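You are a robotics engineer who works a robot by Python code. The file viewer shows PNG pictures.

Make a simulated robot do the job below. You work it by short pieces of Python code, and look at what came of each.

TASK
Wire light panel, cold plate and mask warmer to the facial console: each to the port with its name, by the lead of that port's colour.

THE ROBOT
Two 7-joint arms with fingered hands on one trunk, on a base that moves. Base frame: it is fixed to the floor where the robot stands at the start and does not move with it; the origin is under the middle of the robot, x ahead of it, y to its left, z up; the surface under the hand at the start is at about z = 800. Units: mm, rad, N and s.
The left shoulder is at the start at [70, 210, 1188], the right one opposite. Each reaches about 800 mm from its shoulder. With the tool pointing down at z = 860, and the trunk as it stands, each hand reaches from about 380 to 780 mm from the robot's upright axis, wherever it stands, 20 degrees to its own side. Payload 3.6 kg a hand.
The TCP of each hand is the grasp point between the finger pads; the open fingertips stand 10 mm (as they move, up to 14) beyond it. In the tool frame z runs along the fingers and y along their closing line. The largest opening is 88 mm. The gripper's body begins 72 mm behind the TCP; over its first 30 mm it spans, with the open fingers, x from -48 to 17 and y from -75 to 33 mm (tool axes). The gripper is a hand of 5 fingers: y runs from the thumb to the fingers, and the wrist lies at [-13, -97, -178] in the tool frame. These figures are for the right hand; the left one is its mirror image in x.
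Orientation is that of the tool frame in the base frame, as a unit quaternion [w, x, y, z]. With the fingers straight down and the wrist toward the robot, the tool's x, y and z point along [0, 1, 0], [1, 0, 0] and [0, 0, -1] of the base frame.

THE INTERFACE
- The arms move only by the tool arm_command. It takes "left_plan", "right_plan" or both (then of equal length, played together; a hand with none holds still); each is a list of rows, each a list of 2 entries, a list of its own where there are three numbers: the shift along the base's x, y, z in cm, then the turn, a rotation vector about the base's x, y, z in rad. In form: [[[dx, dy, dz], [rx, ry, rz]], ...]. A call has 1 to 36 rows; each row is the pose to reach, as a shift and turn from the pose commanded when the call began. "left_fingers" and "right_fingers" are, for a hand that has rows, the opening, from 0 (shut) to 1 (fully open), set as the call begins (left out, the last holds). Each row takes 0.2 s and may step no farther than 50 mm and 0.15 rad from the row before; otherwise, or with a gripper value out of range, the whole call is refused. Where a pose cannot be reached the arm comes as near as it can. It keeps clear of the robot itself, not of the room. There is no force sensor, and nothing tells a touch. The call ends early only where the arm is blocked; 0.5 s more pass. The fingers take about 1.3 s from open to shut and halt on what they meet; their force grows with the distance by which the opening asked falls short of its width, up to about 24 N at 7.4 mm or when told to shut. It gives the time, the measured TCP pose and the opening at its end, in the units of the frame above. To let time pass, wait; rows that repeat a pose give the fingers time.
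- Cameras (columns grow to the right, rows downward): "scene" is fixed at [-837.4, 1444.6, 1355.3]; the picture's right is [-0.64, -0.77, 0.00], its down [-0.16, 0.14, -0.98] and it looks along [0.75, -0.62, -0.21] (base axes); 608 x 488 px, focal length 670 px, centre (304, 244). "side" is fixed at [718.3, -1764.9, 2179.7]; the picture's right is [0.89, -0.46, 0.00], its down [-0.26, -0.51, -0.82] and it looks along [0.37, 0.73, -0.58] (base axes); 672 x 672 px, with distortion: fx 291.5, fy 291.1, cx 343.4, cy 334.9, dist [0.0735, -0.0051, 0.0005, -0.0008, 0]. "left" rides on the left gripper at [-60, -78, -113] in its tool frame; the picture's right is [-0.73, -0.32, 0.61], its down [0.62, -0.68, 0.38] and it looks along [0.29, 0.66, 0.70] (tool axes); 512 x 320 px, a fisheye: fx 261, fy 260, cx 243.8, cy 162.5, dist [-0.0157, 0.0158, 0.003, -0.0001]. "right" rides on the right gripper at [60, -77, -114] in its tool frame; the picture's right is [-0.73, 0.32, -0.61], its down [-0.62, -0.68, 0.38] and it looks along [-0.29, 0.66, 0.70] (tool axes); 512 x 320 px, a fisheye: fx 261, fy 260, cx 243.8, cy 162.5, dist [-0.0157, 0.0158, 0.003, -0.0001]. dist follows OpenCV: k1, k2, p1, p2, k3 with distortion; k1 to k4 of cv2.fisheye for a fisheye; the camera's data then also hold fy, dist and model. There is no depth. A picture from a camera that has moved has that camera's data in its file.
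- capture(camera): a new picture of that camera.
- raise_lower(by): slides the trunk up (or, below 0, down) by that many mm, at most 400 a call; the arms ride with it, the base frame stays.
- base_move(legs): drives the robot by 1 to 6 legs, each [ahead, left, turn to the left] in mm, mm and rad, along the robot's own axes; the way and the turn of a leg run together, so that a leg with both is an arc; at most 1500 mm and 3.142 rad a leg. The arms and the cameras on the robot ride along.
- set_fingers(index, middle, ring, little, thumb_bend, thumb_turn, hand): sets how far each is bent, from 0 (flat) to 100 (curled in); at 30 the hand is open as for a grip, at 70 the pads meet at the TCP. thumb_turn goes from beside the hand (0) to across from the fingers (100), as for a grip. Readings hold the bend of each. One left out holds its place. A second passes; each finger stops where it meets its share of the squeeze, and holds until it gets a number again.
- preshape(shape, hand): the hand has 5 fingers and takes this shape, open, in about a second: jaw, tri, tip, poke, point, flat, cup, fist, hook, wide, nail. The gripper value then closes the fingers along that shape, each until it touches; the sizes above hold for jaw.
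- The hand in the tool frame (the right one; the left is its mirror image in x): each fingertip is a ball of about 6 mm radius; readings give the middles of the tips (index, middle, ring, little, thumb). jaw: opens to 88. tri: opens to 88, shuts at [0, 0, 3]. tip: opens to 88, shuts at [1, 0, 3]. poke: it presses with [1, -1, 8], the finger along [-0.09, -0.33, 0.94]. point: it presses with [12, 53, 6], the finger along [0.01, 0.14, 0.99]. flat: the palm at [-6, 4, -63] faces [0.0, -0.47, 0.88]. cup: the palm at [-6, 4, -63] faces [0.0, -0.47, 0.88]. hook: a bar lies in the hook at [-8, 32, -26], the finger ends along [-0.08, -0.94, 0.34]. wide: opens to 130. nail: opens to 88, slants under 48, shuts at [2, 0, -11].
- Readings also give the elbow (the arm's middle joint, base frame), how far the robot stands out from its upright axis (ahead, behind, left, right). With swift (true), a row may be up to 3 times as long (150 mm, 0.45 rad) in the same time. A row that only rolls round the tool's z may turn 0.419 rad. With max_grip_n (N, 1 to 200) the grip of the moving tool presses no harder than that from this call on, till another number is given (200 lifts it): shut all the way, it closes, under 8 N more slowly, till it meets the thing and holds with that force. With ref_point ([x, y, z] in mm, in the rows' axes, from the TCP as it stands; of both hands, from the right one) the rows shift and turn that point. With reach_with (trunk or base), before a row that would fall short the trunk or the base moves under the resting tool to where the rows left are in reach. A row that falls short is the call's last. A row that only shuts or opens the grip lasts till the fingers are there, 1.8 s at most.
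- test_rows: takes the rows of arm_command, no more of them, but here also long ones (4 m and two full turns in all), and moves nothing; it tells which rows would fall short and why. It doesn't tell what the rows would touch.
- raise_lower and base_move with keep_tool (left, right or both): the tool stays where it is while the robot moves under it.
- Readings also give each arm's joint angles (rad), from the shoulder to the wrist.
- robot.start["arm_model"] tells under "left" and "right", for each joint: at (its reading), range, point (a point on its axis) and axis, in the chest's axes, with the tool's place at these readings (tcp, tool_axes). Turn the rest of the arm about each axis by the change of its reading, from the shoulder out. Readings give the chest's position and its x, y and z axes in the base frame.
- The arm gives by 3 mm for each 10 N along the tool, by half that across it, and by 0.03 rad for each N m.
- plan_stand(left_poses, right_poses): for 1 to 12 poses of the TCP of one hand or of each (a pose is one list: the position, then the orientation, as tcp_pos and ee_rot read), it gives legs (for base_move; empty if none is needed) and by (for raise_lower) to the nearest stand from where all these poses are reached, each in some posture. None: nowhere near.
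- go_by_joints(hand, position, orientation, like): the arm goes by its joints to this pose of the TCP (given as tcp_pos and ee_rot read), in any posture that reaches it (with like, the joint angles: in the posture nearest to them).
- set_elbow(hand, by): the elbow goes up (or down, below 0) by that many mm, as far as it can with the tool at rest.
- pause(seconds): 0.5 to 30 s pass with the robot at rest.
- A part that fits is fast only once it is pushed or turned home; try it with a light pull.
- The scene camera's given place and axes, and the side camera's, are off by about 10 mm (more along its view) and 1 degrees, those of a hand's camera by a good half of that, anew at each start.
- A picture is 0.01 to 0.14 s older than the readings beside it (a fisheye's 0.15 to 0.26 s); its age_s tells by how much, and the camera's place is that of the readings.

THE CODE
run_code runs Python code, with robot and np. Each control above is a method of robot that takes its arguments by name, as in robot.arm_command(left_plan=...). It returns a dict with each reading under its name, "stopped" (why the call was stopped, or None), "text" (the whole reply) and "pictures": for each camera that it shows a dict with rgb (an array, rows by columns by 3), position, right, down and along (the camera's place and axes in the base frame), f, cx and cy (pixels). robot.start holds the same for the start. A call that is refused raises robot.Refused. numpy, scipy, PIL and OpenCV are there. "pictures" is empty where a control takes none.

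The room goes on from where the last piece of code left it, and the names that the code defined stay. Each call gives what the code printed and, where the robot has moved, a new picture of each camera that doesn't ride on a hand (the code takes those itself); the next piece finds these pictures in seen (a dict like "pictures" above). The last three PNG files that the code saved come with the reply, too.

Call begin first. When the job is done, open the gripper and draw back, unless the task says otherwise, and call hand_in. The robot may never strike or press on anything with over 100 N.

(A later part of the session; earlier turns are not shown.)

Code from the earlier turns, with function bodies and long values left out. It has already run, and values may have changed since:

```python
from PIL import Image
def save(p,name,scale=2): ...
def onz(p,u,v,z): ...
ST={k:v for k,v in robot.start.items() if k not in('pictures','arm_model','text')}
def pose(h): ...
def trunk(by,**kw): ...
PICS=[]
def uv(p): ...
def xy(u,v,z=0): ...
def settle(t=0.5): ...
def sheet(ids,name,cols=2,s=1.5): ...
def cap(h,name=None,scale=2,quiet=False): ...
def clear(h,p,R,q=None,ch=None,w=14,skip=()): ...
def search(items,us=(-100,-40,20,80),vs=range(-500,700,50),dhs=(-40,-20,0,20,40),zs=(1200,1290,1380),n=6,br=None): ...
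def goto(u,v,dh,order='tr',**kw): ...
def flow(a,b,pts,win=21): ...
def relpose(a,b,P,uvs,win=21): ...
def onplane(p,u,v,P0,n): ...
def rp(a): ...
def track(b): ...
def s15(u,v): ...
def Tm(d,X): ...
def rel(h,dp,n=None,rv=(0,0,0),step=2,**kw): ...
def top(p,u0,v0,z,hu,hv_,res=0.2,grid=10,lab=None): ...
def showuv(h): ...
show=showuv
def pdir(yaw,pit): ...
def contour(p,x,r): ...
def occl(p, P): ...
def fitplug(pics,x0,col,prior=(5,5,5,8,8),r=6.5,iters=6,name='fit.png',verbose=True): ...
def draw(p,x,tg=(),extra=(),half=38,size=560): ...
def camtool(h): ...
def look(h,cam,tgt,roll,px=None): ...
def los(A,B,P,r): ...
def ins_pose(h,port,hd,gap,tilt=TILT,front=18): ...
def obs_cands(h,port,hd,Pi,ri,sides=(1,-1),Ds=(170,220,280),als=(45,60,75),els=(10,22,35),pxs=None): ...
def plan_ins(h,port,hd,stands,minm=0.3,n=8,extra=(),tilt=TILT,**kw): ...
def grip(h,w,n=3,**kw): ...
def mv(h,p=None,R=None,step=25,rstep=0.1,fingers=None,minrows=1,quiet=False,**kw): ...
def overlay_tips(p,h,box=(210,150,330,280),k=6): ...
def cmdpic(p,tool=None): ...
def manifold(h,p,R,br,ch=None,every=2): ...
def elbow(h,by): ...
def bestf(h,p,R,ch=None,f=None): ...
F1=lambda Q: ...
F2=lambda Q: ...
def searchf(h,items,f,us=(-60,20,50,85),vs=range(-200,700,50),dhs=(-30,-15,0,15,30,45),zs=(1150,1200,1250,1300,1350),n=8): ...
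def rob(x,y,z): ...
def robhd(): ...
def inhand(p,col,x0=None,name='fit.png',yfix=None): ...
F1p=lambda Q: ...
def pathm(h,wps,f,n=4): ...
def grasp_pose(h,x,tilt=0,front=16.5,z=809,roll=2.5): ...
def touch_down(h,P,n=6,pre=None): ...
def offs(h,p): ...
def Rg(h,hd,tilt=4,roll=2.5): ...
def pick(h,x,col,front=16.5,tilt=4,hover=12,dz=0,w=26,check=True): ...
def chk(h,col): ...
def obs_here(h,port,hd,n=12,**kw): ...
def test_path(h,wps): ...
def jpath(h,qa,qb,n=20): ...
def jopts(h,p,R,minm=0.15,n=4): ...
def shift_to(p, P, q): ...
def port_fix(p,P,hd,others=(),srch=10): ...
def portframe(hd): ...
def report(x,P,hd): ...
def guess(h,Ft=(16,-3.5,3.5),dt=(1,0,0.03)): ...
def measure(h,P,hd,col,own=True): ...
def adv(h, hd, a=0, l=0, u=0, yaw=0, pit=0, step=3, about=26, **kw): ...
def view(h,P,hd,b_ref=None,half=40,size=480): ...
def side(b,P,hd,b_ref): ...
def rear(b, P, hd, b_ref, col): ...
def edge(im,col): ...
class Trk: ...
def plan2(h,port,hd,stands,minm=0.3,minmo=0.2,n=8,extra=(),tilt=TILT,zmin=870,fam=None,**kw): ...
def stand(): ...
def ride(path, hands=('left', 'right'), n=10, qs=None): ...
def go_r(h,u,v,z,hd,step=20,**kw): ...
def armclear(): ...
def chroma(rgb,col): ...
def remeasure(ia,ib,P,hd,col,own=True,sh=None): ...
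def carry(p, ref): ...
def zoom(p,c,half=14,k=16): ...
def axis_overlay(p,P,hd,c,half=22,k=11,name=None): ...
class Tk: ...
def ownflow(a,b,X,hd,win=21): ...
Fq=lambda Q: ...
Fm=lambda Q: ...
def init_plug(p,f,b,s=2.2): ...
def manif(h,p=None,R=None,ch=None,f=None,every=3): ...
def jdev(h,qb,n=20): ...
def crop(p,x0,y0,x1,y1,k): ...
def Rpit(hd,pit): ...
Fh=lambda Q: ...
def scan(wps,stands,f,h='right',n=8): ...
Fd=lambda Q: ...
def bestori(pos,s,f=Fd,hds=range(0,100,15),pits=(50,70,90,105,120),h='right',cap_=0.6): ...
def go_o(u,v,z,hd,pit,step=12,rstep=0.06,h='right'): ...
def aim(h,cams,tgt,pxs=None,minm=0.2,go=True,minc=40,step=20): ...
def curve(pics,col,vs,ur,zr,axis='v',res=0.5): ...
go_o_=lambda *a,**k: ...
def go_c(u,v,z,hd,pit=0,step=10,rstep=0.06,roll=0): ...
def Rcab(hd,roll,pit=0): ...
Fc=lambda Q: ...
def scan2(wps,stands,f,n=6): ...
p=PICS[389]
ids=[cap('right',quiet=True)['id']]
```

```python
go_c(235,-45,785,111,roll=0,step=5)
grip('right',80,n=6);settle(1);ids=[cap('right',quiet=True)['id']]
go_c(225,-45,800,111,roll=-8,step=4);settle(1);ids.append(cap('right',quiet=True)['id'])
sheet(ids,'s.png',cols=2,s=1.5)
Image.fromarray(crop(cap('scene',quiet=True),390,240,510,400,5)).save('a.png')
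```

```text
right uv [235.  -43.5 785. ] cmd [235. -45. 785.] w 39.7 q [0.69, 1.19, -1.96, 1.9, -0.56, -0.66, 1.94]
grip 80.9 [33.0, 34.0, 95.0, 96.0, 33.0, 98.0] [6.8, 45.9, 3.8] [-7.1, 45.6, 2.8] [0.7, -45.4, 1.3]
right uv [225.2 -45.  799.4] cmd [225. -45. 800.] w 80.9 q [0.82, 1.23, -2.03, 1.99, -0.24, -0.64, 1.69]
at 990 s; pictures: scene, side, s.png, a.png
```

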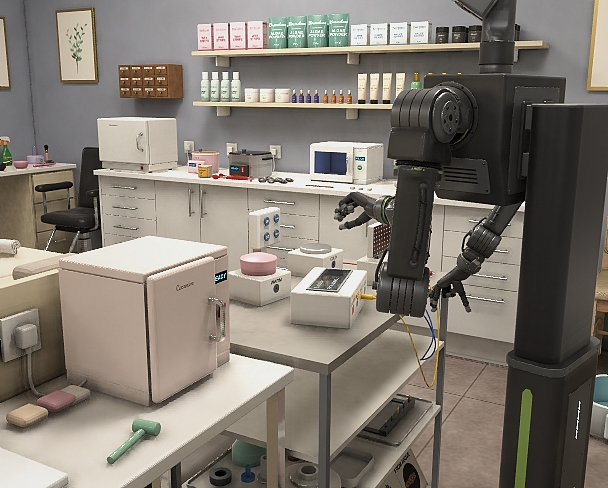

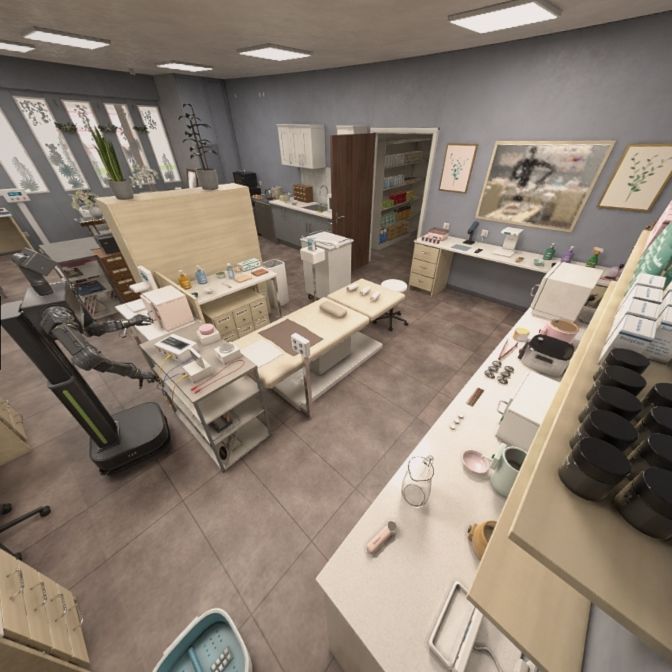

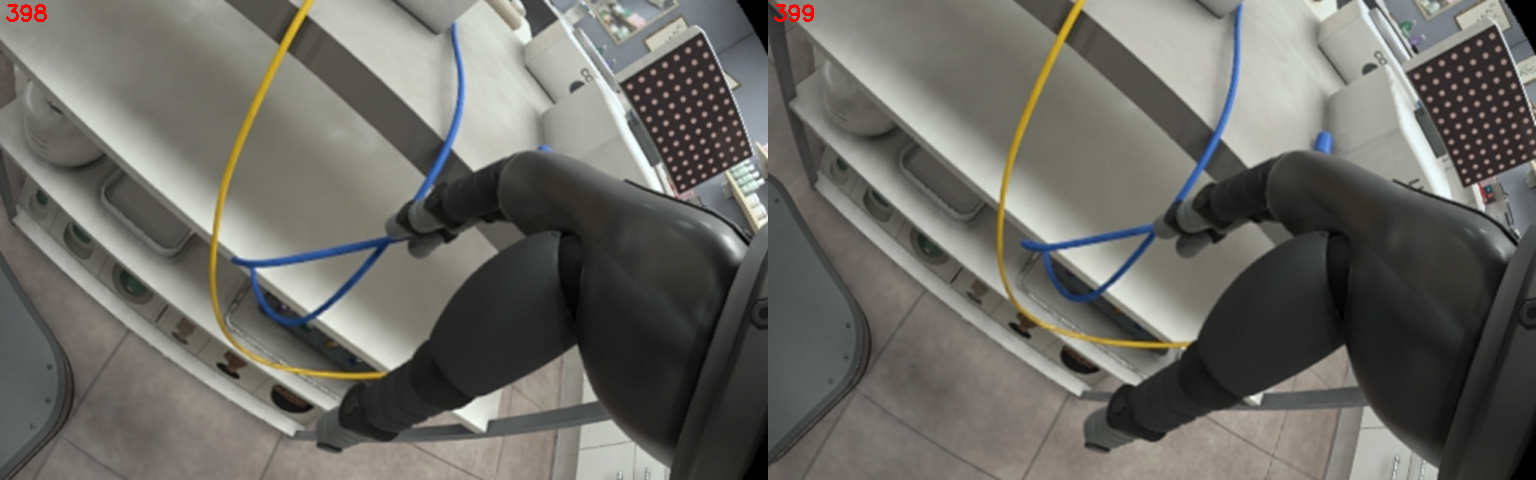

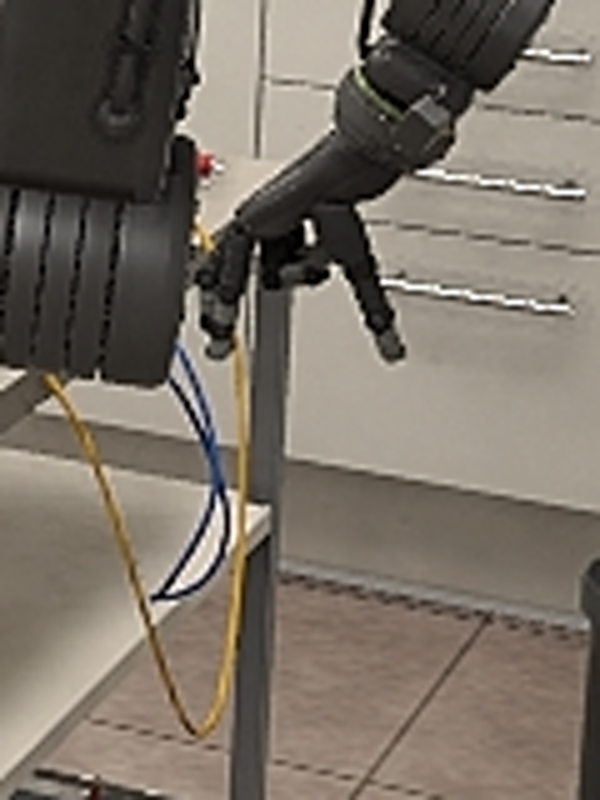

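```python
go_c(250,-45,900,111,roll=0,step=12)
grip('right',25)
go_c(440,-55,960,111,roll=0,step=15);settle();a=cap('right')
go_c(560,-45,960,111,roll=0,step=15);settle();b=cap('right')
sheet([a['id'],b['id']],'s.png',cols=1,s=2.2)
Image.fromarray(np.hstack([top(p,480,-50,806,170,110,res=0.45,grid=20) for p in (a,b)])).save('t.png')
```

```text
right uv [249.5 -44.3 898.5] cmd [250. -45. 900.] w 80.9 q [0.92, 1.47, -1.95, 2.28, -0.16, -0.68, 1.53]
grip 24.4 [59.0, 59.0, 95.0, 96.0, 58.0, 100.0] [6.3, 18.7, 4.3] [-7.2, 17.5, 2.6] [-0.7, -19.4, 2.3]
right uv [441.1 -54.8 960.9] cmd [440. -55. 960.] w 25.1 q [1.37, 1.12, -1.92, 1.94, 0.64, -0.69, 1.09]
pic 401 right [ 334.2  137.2 1066.3]
right uv [560.5 -44.8 958.6] cmd [560. -45. 960.] w 25.1 q [1.42, 0.77, -1.91, 1.48, 0.95, -0.6, 0.88]
pic 402 right [ 442.1  190.1 1066.1]
at 1001 s; pictures: scene, side, s.png, t.png
```

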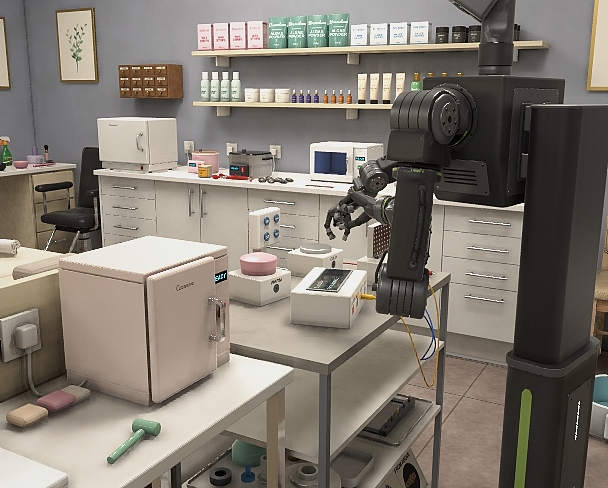

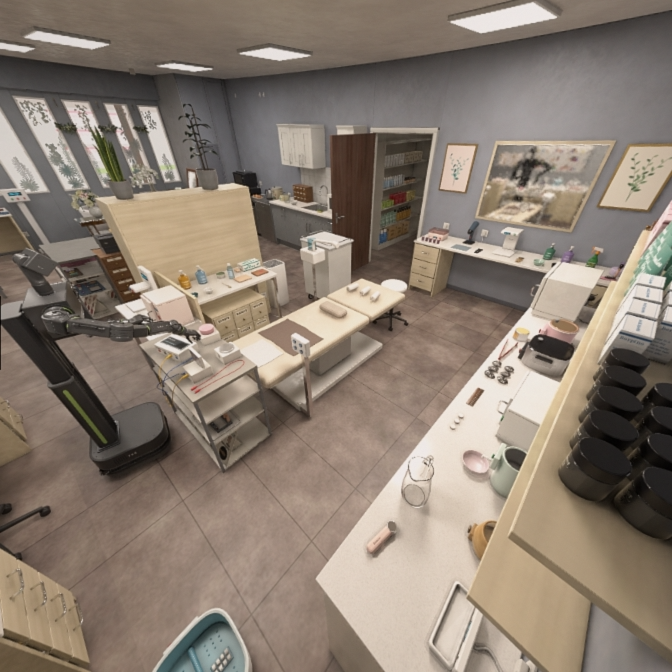

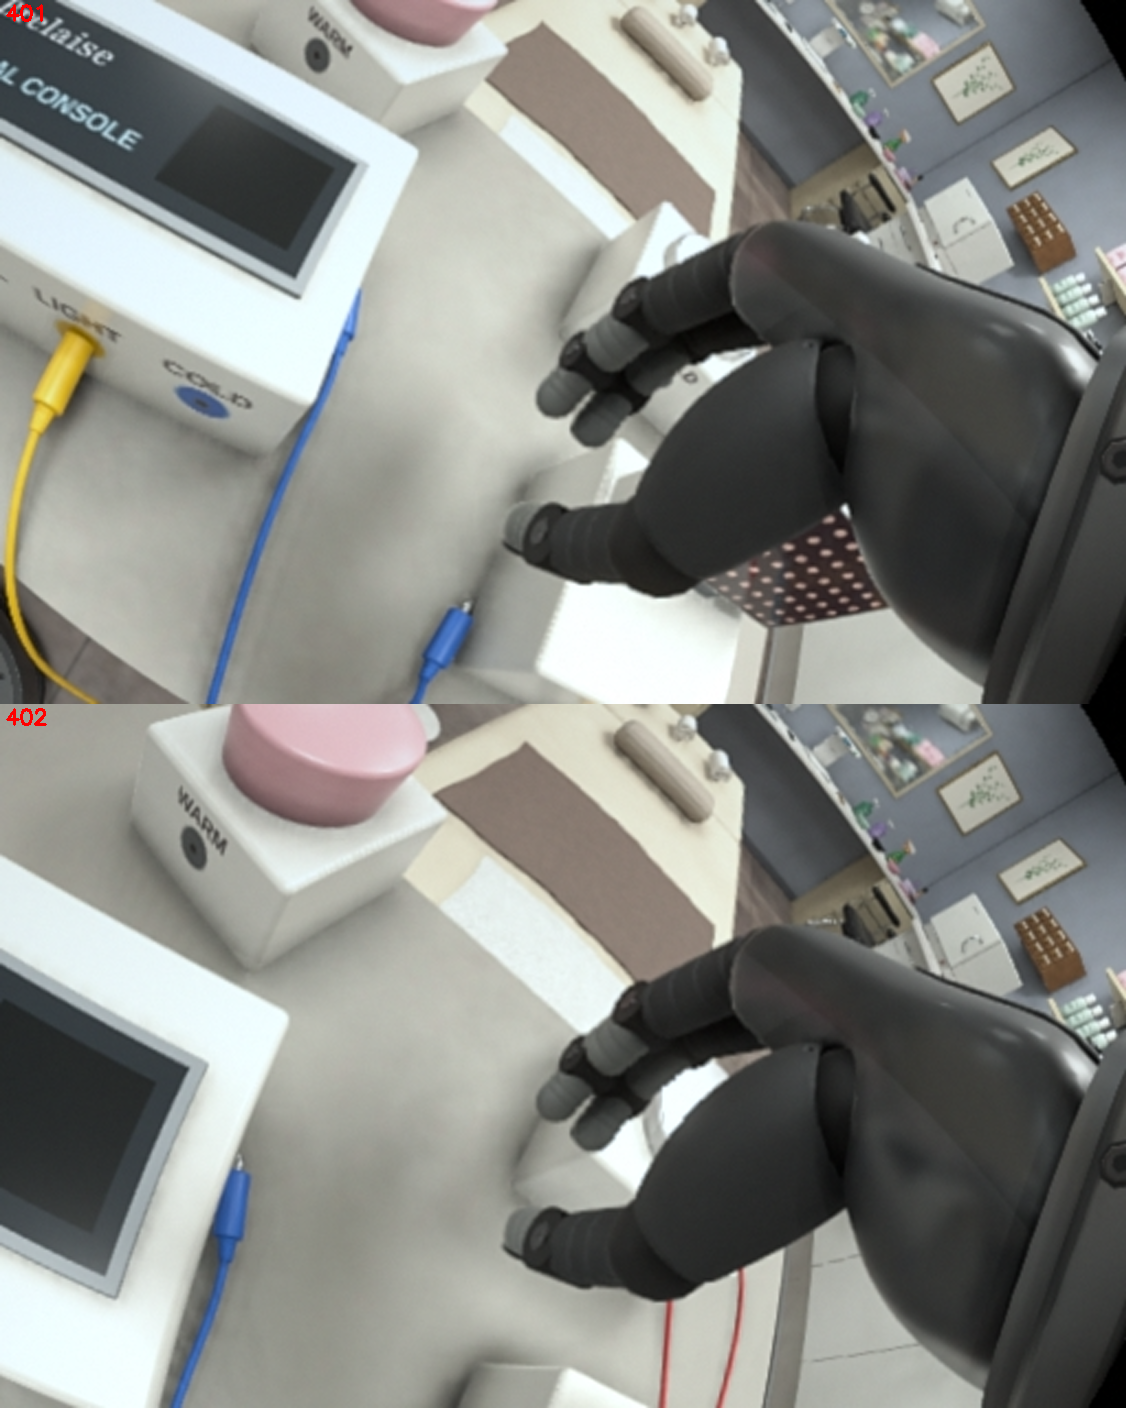

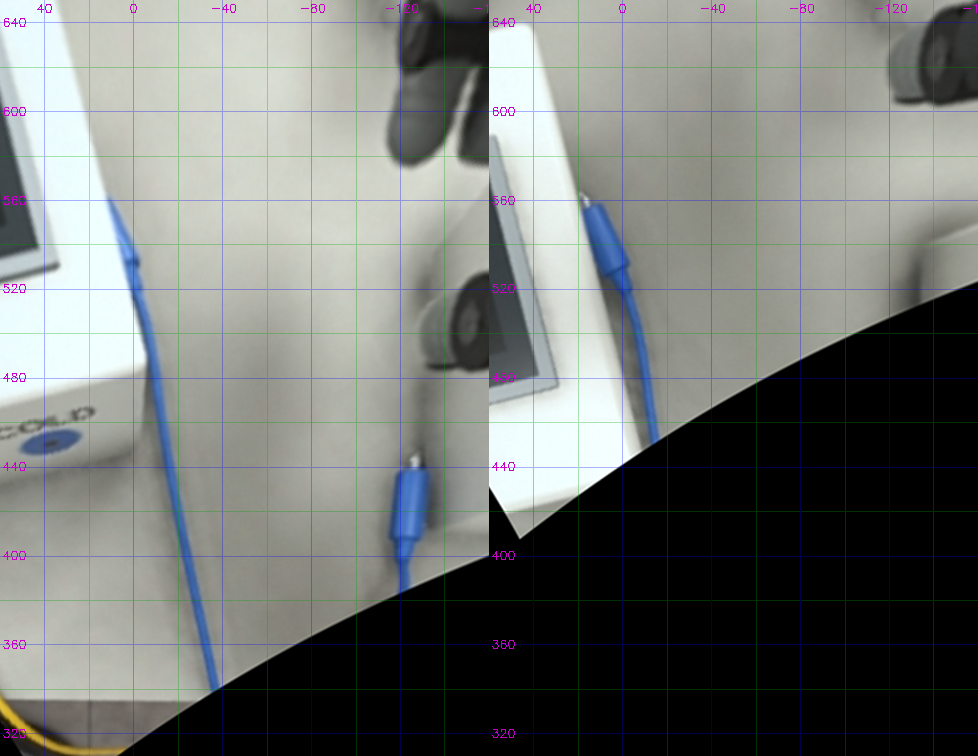

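```python
go_c(470,-60,960,80,roll=0,step=15)
goto(20,420,-22,keep_tool='right');show('right');armclear()
for pos in [(380,-100,900),(372,-122,812),(500,-70,820),(545,-65,812)]:print(pos,bestf('right',xy(*pos),Rg('right',20),None,Fm))
go_r('right',400,-95,930,45,step=15)
go_r('right',370,-105,880,20,step=15);settle();a=cap('right')
go_r('right',345,-150,880,20,step=10);settle();b=cap('right')
sheet([a['id'],b['id']],'s.png',cols=1,s=2.2)
print(curve([a,b],'blue',range(330,410,10),(-150,-100),(795,840),axis='u'))
```

```text
right uv [470.2 -58.5 959.9] cmd [470. -60. 960.] w 25.1 q [1.29, 0.95, -1.8, 1.87, 0.55, -1.11, 1.61]
base None [-136.0, 404.5, -0.003]
 at uv [ 21.7 426.2] dh -21.671887338539246
right uv [470.8 -59.2 958.4] cmd None w 25.1 q [1.35, 0.89, -1.82, 1.57, 0.74, -0.84, 1.29]
  arm-arm 189 left [(161.0, 'console', 12), (229.0, 'cabinet', 24)] right [(23.0, 'panel', 23), (82.0, 'console', 12)]
(380, -100, 900) (np.float64(0.1875593661351278), array([ 1.5,  0.7, -2.4,  1.6,  0.9, -1.2,  2.5]))
(372, -122, 812) (np.float64(0.3380854505075308), array([ 1.2,  0.7, -2.2,  1.2,  0.8, -1. ,  2.5]))
(500, -70, 820) (np.float64(0.4052725028901123), array([ 1.1,  0.2, -2.1,  0.5,  1.1, -1. ,  2.1]))
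(545, -65, 812) (-1, None)
right uv [397.9 -94.5 931.1] cmd [400. -95. 930.] w 25.1 q [1.2, 0.99, -1.77, 1.7, 0.52, -1.18, 1.94]
right uv [ 369.9 -104.9  881.7] cmd [ 370. -105.  880.] w 25.1 q [1.07, 0.87, -1.71, 1.54, 0.56, -1.38, 2.27]
pic 403 right [400.8 135.8 987.5]
right uv [ 344.1 -149.2  882.4] cmd [ 345. -150.  880.] w 25.1 q [1.08, 0.97, -1.73, 1.53, 0.56, -1.27, 2.22]
pic 404 right [395.2  85.5 988.5]
[[ 330.  -150.   795.     0. ]
 [ 340.  -100.5  795.     0.1]
 [ 350.  -100.5  801.5    0.6]
 [ 360.  -101.5  812.     0.7]
 [ 370.  -106.   816.5    0.8]
 [ 380.  -110.5  819.     0.8]
 [ 390.  -114.5  812.     0.8]
 [ 400.  -118.   805.     1. ]]
at 1015 s; pictures: scene, side, s.png
```

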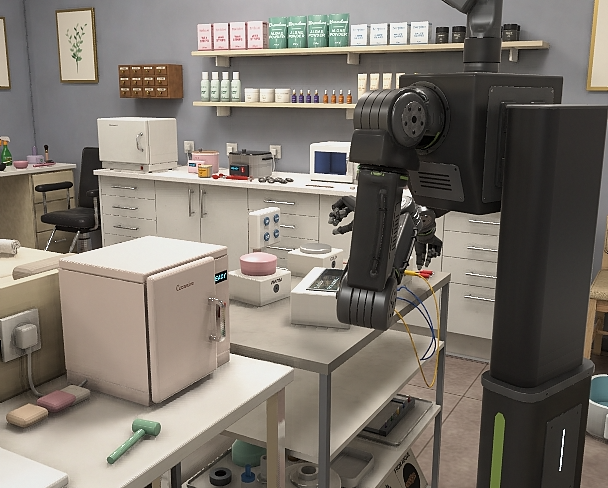

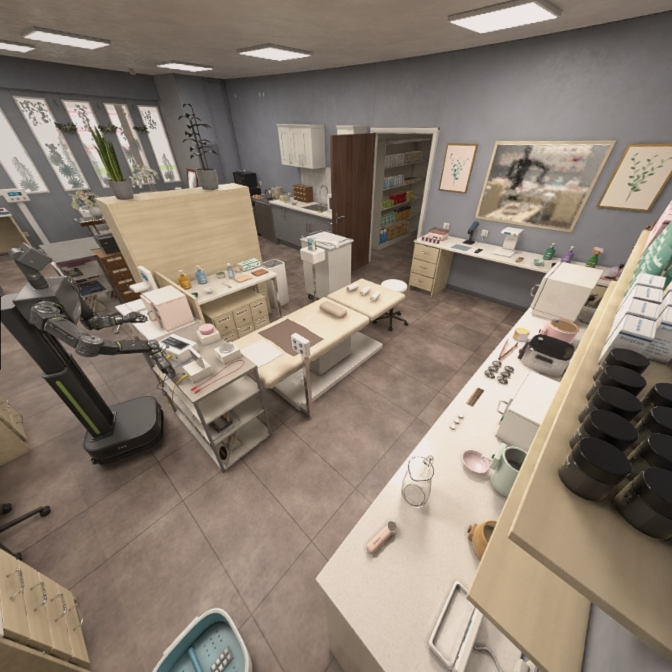

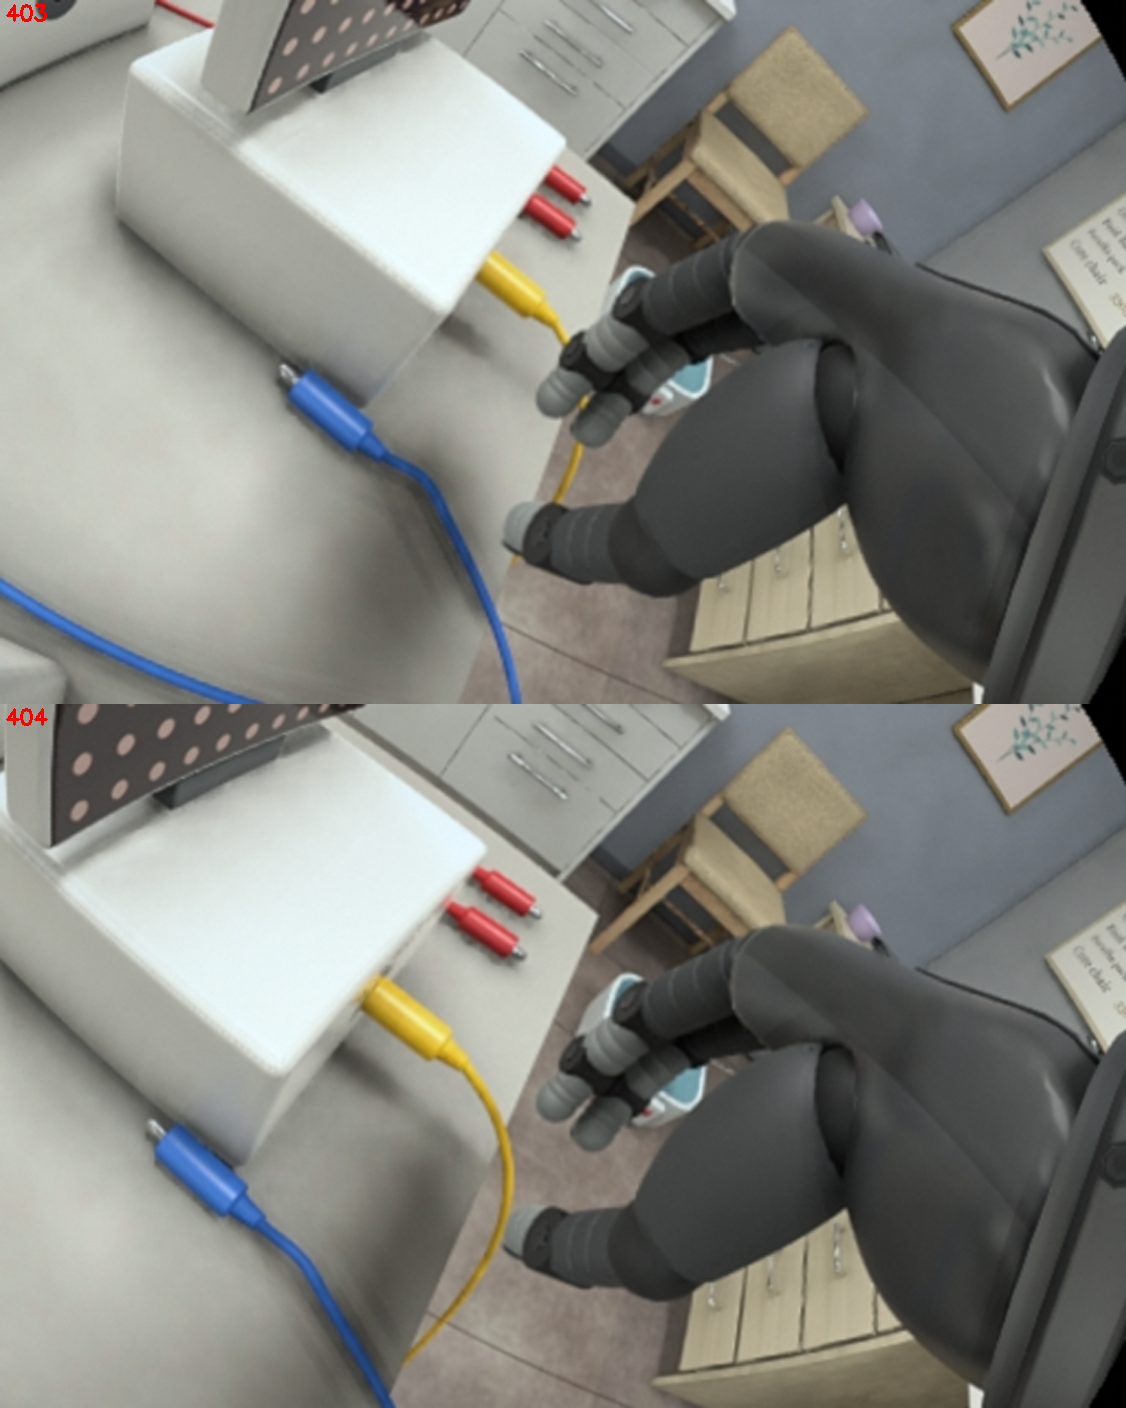

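```python
go_r('right',379,-110.5,850,13,step=8)
go_r('right',379,-110.5,813.5,13,step=4);settle();a=cap('right')
grip('right',0,n=8,max_grip_n=12);settle();b=cap('right')
go_r('right',384,-85,818,18,step=4);settle();c=cap('right')
sheet([a['id'],b['id'],c['id']],'s.png',cols=2,s=1.5)
```

```text
right uv [ 376.9 -110.4  850.4] cmd [ 379.  -110.5  850. ] w 25.1 q [1.02, 0.77, -1.68, 1.35, 0.6, -1.36, 2.32]
right uv [ 378.9 -110.4  816.2] cmd [ 379.  -110.5  813.5] w 25.1 q [0.98, 0.7, -1.72, 1.22, 0.59, -1.28, 2.34]
pic 405 right [424.1 129.9 923. ]
grip 0.0 [72.0, 71.0, 100.0, 100.0, 70.0, 100.0] [7.9, -2.3, 1.8] [-8.2, 1.0, 3.9] [-1.4, -7.3, 2.9]
pic 406 right [424.1 129.9 923.1]
right uv [382.1 -85.2 819.4] cmd [384. -85. 818.] w 0.0 q [0.98, 0.7, -1.73, 1.31, 0.54, -1.31, 2.34]
pic 407 right [410.9 157.4 926.4]
at 1026 s; pictures: scene, side, s.png
```

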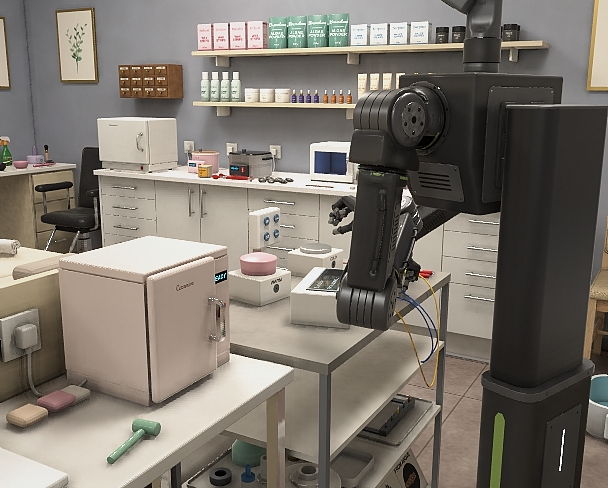

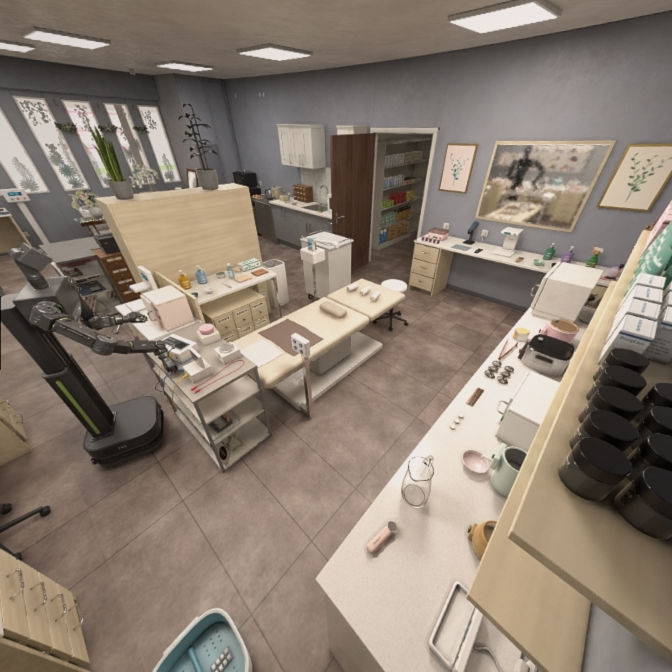

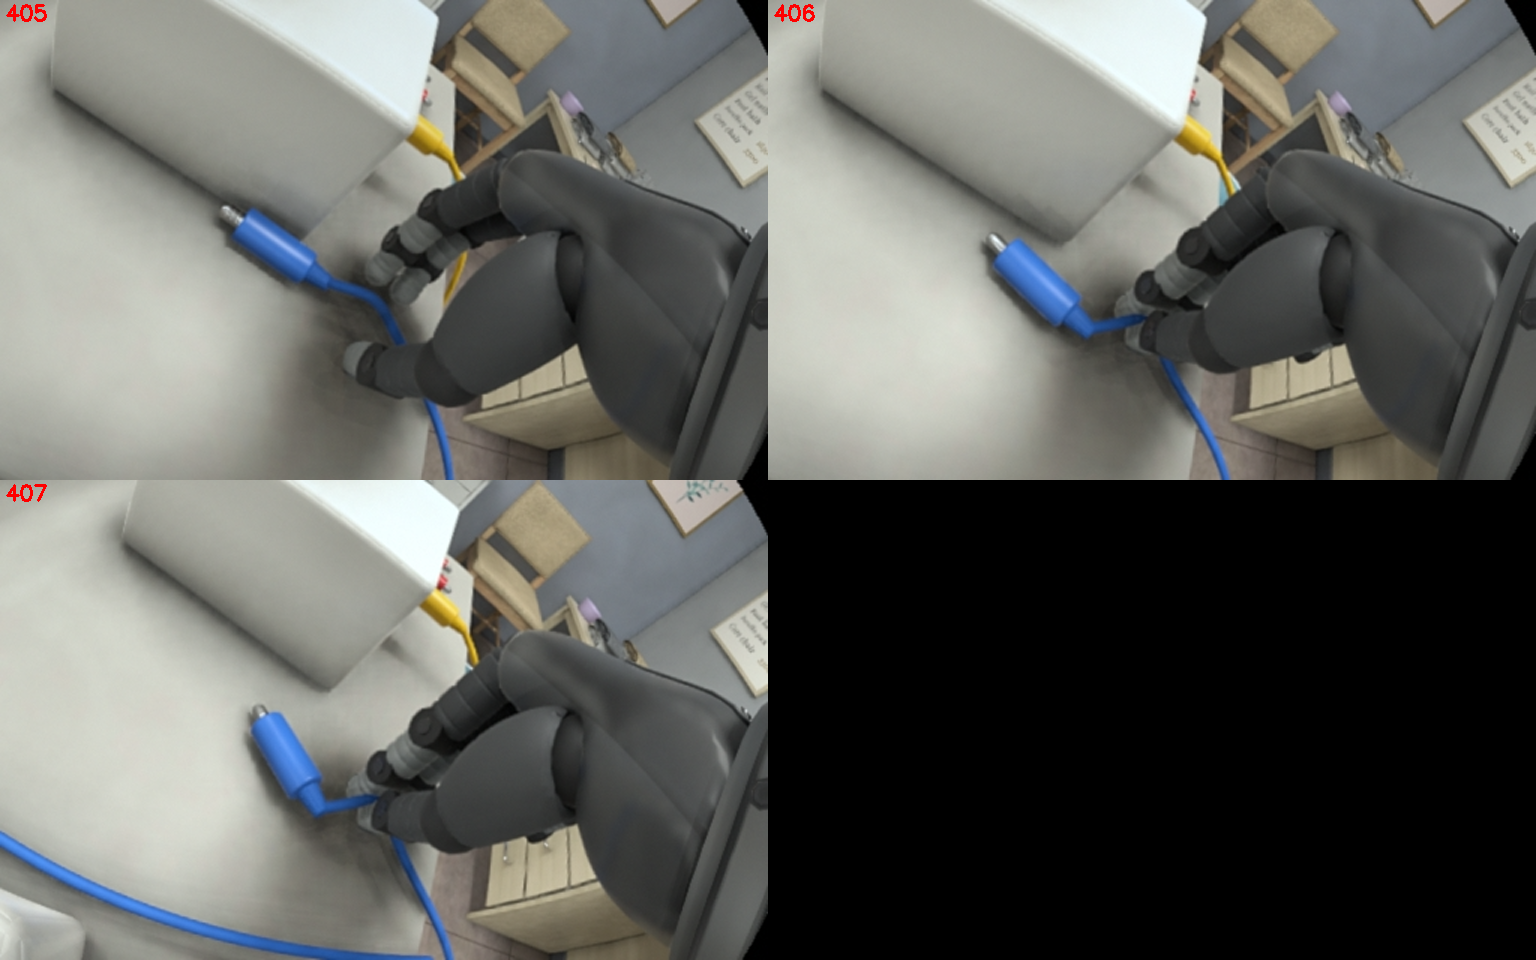

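```python
go_r('right',400,-72,885,22,step=6);settle();a=cap('right')
go_r('right',480,-62,890,24,step=8)
goto(20,410,-3,keep_tool='right');trunk(1295-ST['chest position'][2],keep_tool='right');show('right');armclear()
print(test_path('right',[(xy(600,-60,888),Rg('right',22)),(xy(540,-60,815),Rg('right',22))]))
go_r('right',600,-60,888,22,step=8);settle(1.5);b=cap('right')
sheet([a['id'],b['id']],'s.png',cols=2,s=1.5)
```

```text
right uv [397.4 -70.6 885. ] cmd [400. -72. 885.] w 0.0 q [1.25, 0.75, -1.95, 1.52, 0.68, -1.36, 2.37]
pic 408 right [413.4 177.  993.1]
right uv [477.5 -60.5 890.9] cmd [480. -62. 890.] w 0.0 q [1.27, 0.52, -1.94, 1.18, 0.8, -1.28, 2.22]
base None [-128.3, 383.8, 0.328]
 at uv [ 21.3 404.1] dh -2.7069843197089973
trunk None [-125.9, 384.0, 1297.0]
right uv [481.5 -59.5 890.2] cmd None w 0.0 q [1.33, 1.01, -2.0, 1.58, 0.77, -1.35, 2.42]
  arm-arm 229 left [(120.0, 'cabinet', 8), (181.0, 'console', 35)] right [(29.0, 'panel', 4), (40.0, 'console', 16)]
every row is in reach
right uv [599.3 -59.5 888.9] cmd [600. -60. 888.] w 0.0 q [1.26, 0.65, -1.87, 0.9, 0.93, -1.24, 2.13]
pic 409 right [595.4 261.3 996. ]
at 1042 s; pictures: scene, side, s.png
```

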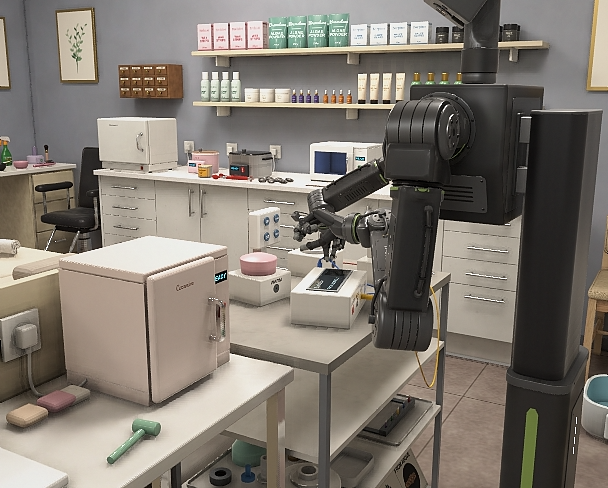

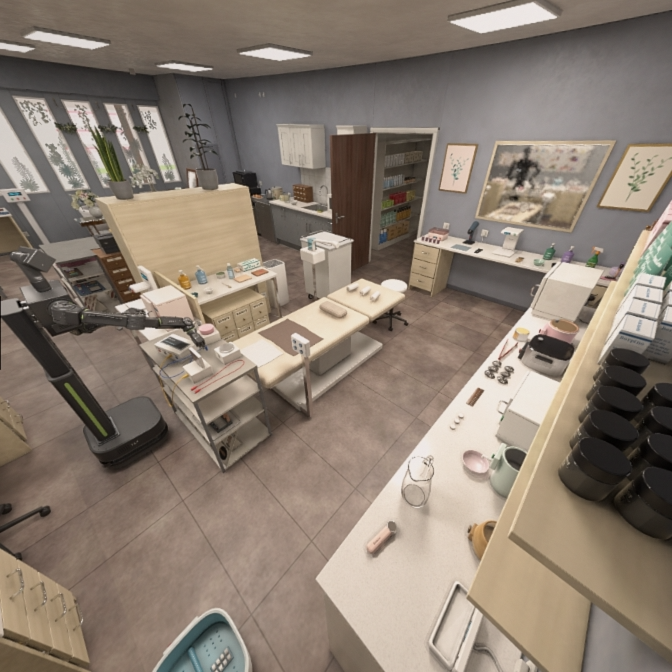

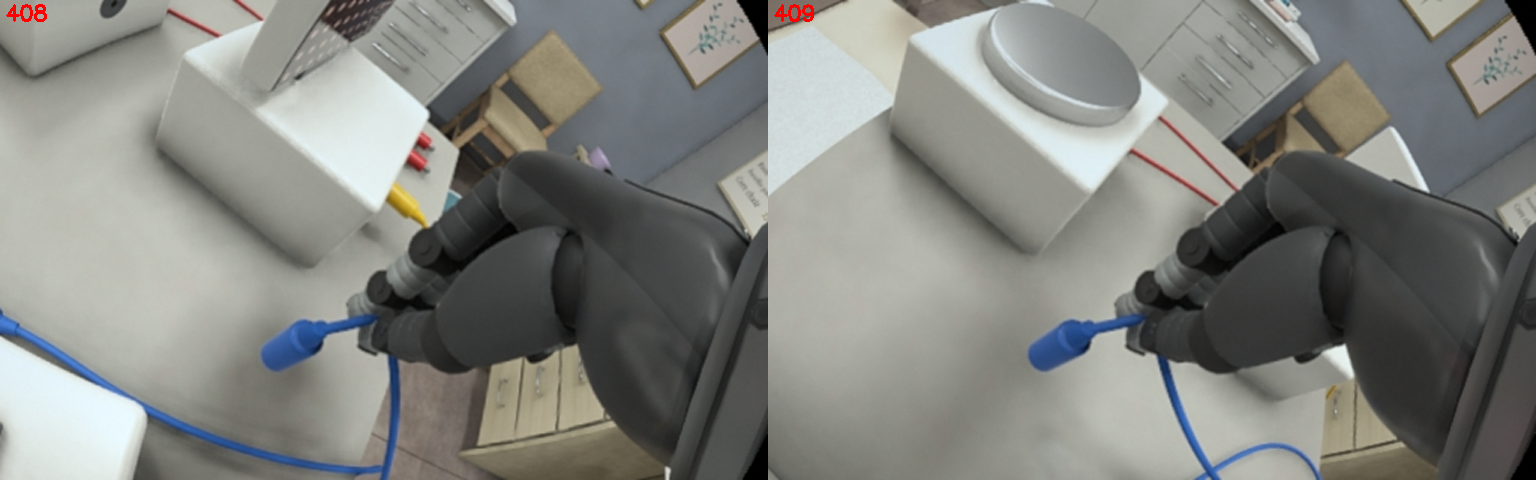

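```python
go_r('right',595,-72,860,22,step=5);settle();a=cap('right')
go_r('right',570,-72,835,20,step=4);settle();b=cap('right')
go_r('right',545,-70,815,18,step=4);settle();c=cap('right')
sheet([a['id'],b['id'],c['id']],'s.png',cols=2,s=1.5)
```

```text
right uv [593.8 -71.1 860.9] cmd [595. -72. 860.] w 0.0 q [1.21, 0.6, -1.91, 0.79, 0.97, -1.15, 2.12]
pic 410 right [596.3 250.9 967.6]
right uv [569.5 -71.8 835.3] cmd [570. -72. 835.] w 0.0 q [1.16, 0.64, -1.91, 0.85, 0.94, -1.14, 2.21]
pic 411 right [576.2 238.6 941.3]
right uv [544.8 -69.2 816.2] cmd [545. -70. 815.] w 0.0 q [1.12, 0.67, -1.91, 0.92, 0.9, -1.16, 2.3]
pic 412 right [555.9 231.2 922.2]
at 1051 s; pictures: scene, side, s.png
```

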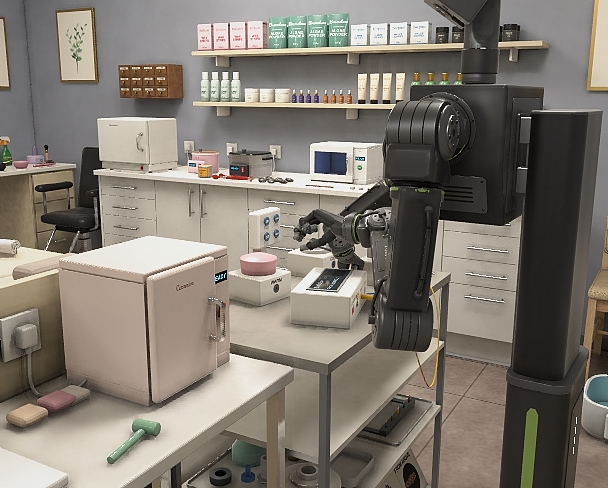

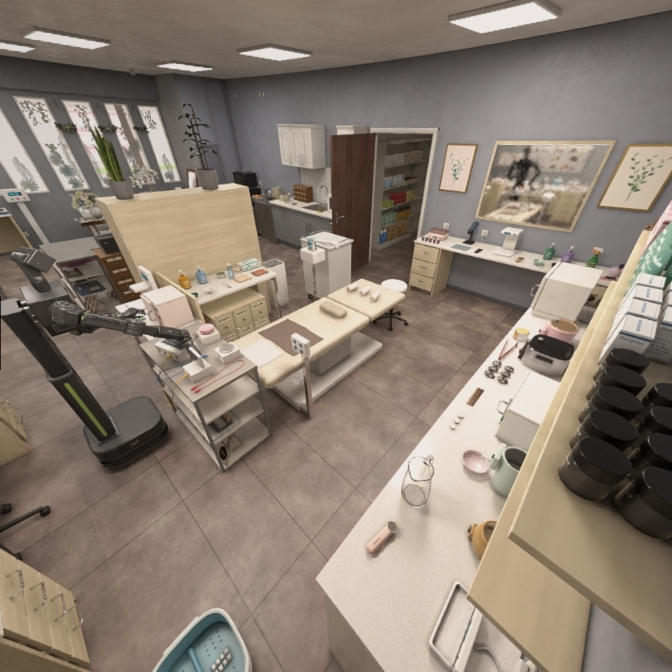

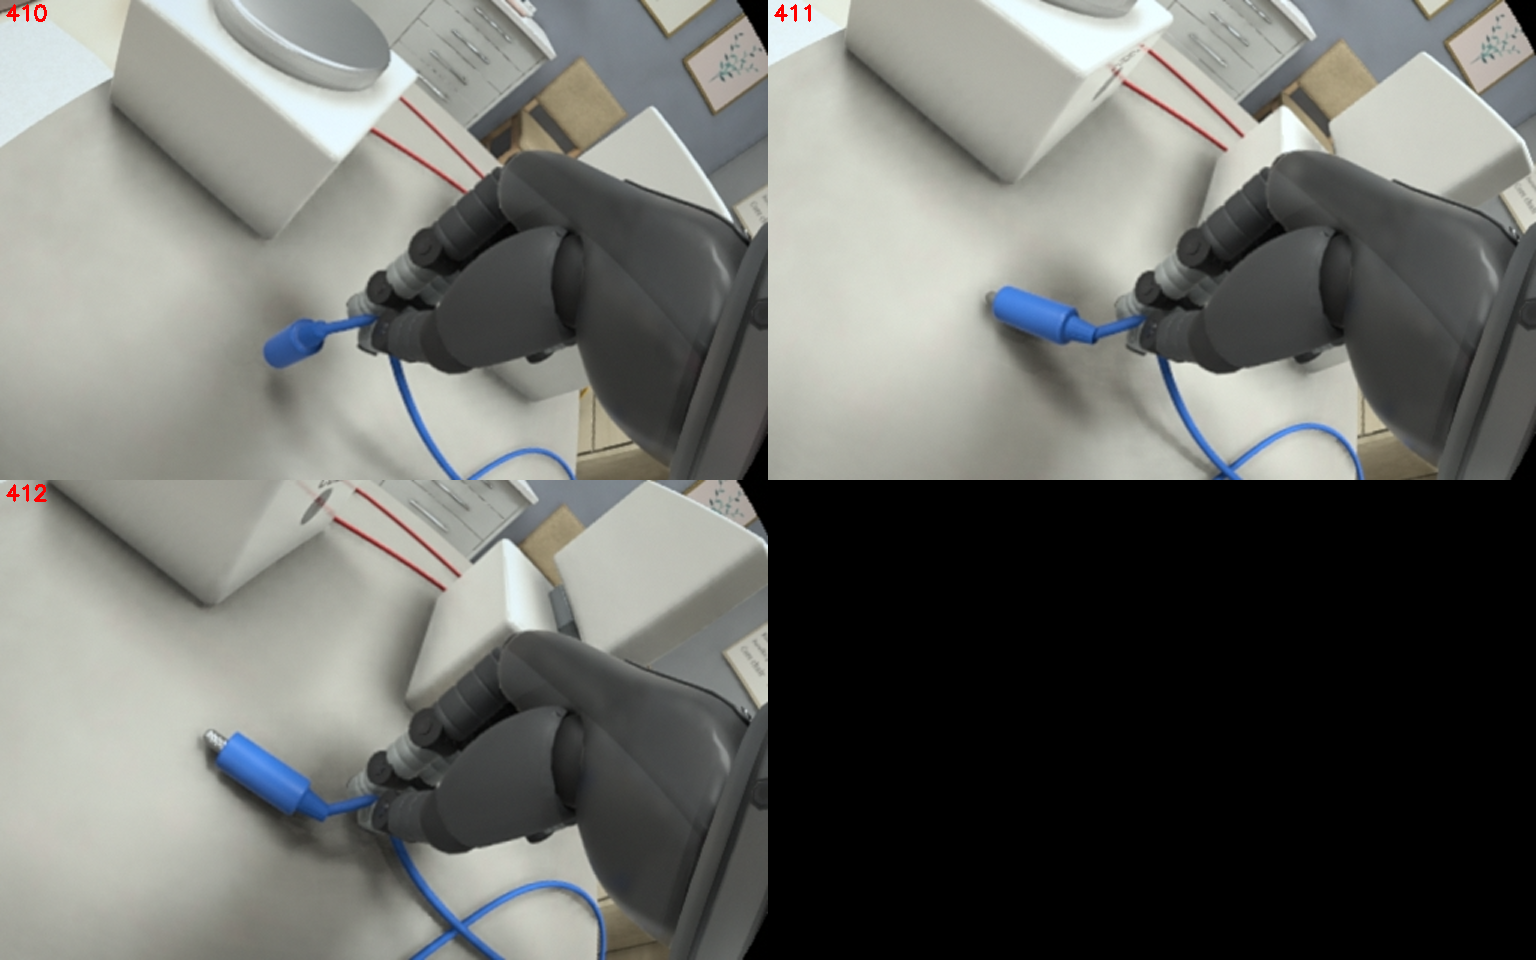

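```python
go_r('right',543,-70,812.5,18,step=2)
grip('right',6,n=4);settle();a=cap('right')
grip('right',25,n=5);settle(1);b=cap('right')
go_r('right',543,-70,845,18,step=4);settle(1);c=cap('right')
sheet([a['id'],b['id'],c['id']],'s.png',cols=2,s=1.5)
```

```text
right uv [542.7 -70.  812.2] cmd [543.  -70.  812.5] w 0.0 q [1.12, 0.67, -1.91, 0.92, 0.9, -1.15, 2.31]
grip 8.4 [67.0, 67.0, 95.0, 97.0, 66.0, 100.0] [7.1, 9.0, 3.7] [-7.2, 8.7, 2.3] [0.1, -10.1, 1.9]
pic 413 right [553.5 230.9 920.1]
grip 25.1 [59.0, 59.0, 95.0, 97.0, 58.0, 100.0] [6.9, 18.0, 2.7] [-7.1, 18.5, 2.9] [-0.1, -19.1, 1.5]
pic 414 right [553.5 230.9 920.1]
right uv [544.  -67.3 845.1] cmd [543. -70. 845.] w 25.1 q [1.21, 0.74, -1.94, 1.06, 0.92, -1.23, 2.33]
pic 415 right [554.7 230.5 951.8]
at 1060 s; pictures: scene, side, s.png
```

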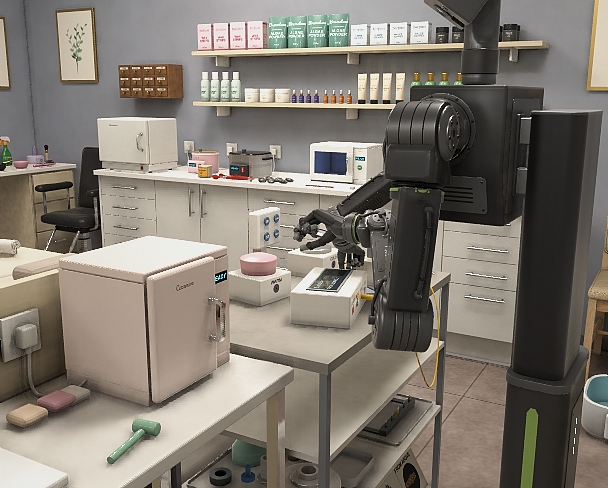

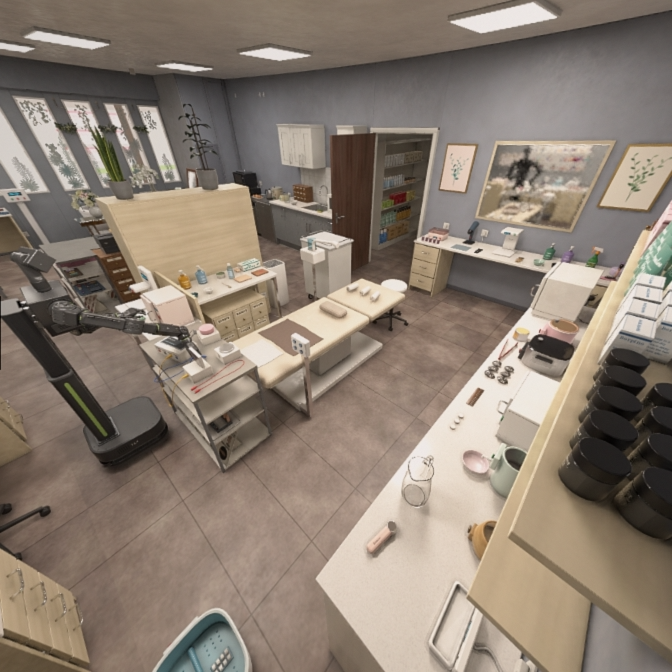

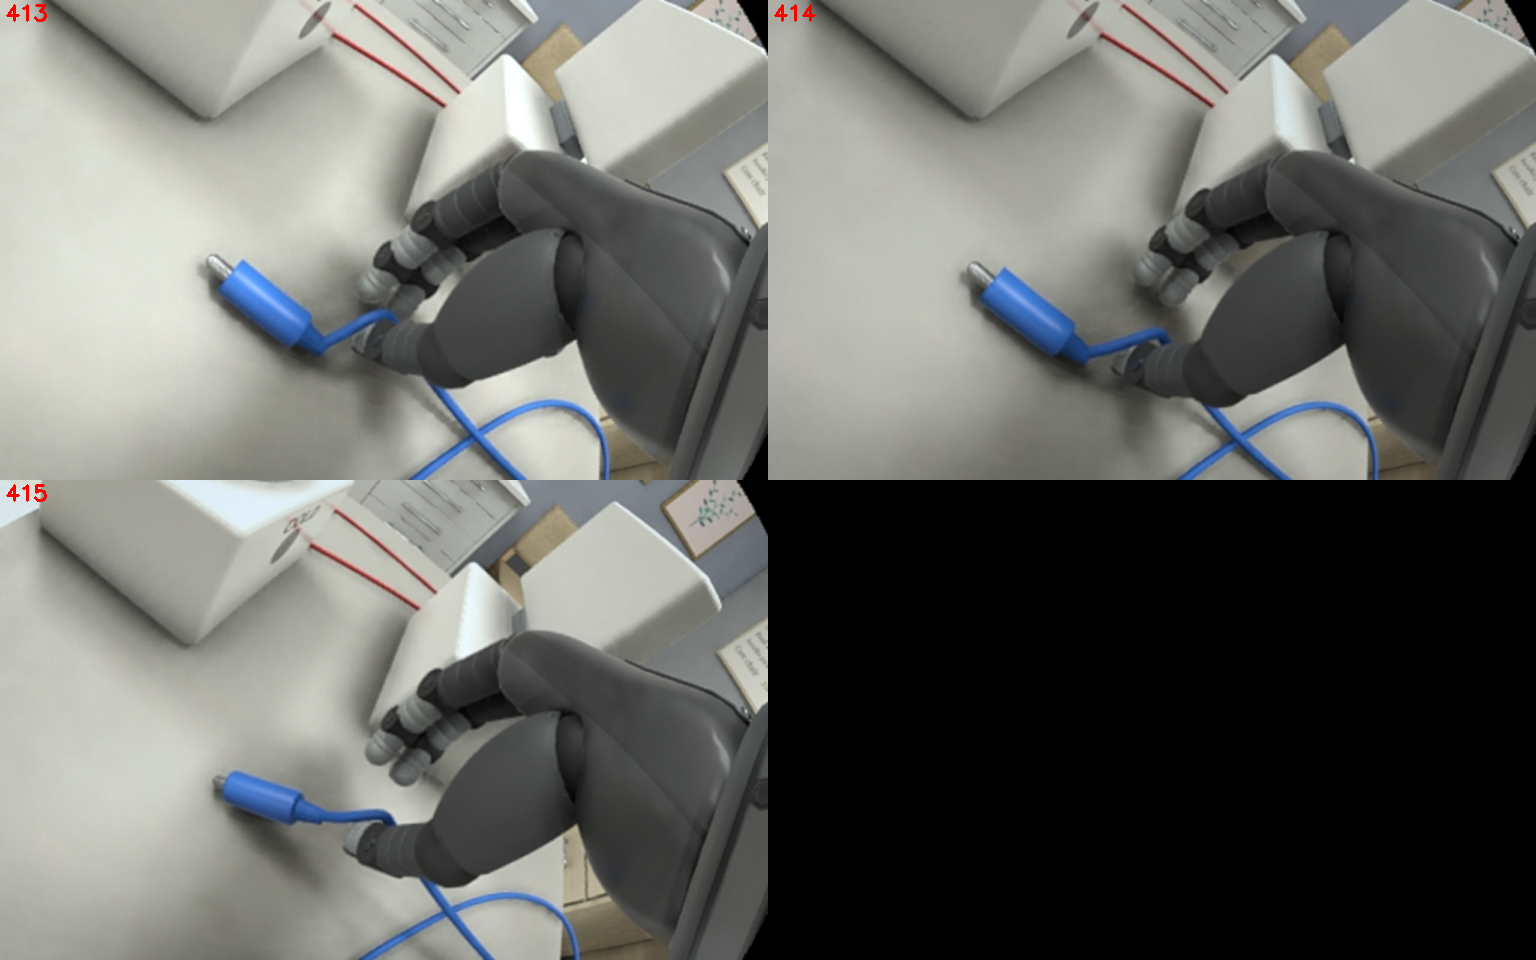

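```python
go_r('right',543,-68,813,18,step=4)
grip('right',50,n=6);settle(1);a=cap('right')
print(clear('right',*pose('right'),w=50,skip=('table',)))
go_r('right',543,-58,813,18,step=3);settle(1);b=cap('right')
go_r('right',543,-58,835,18,step=4);settle(1);c=cap('right')
sheet([a['id'],b['id'],c['id']],'s.png',cols=2,s=1.5)
```

```text
right uv [543.4 -67.8 812.7] cmd [543. -68. 813.] w 25.1 q [1.13, 0.66, -1.93, 0.92, 0.92, -1.16, 2.31]
grip 48.8 [47.0, 47.0, 95.0, 97.0, 50.0, 100.0] [7.3, 30.4, 4.5] [-7.2, 31.5, 2.3] [0.2, -31.7, 1.5]
pic 416 right [553.6 234.  919.1]
[(9.0, 'console', 32), (9.0, 'light', 4), (22.0, 'panel', 11)]
right uv [542.7 -58.  813.7] cmd [543. -58. 813.] w 48.8 q [1.13, 0.66, -1.93, 0.95, 0.9, -1.18, 2.34]
pic 417 right [550.3 241.  919.3]
right uv [542.1 -58.1 834.9] cmd [543. -58. 835.] w 48.8 q [1.17, 0.72, -1.92, 1.05, 0.89, -1.23, 2.35]
pic 418 right [548.4 240.  940.3]
at 1070 s; pictures: scene, side, s.png
```

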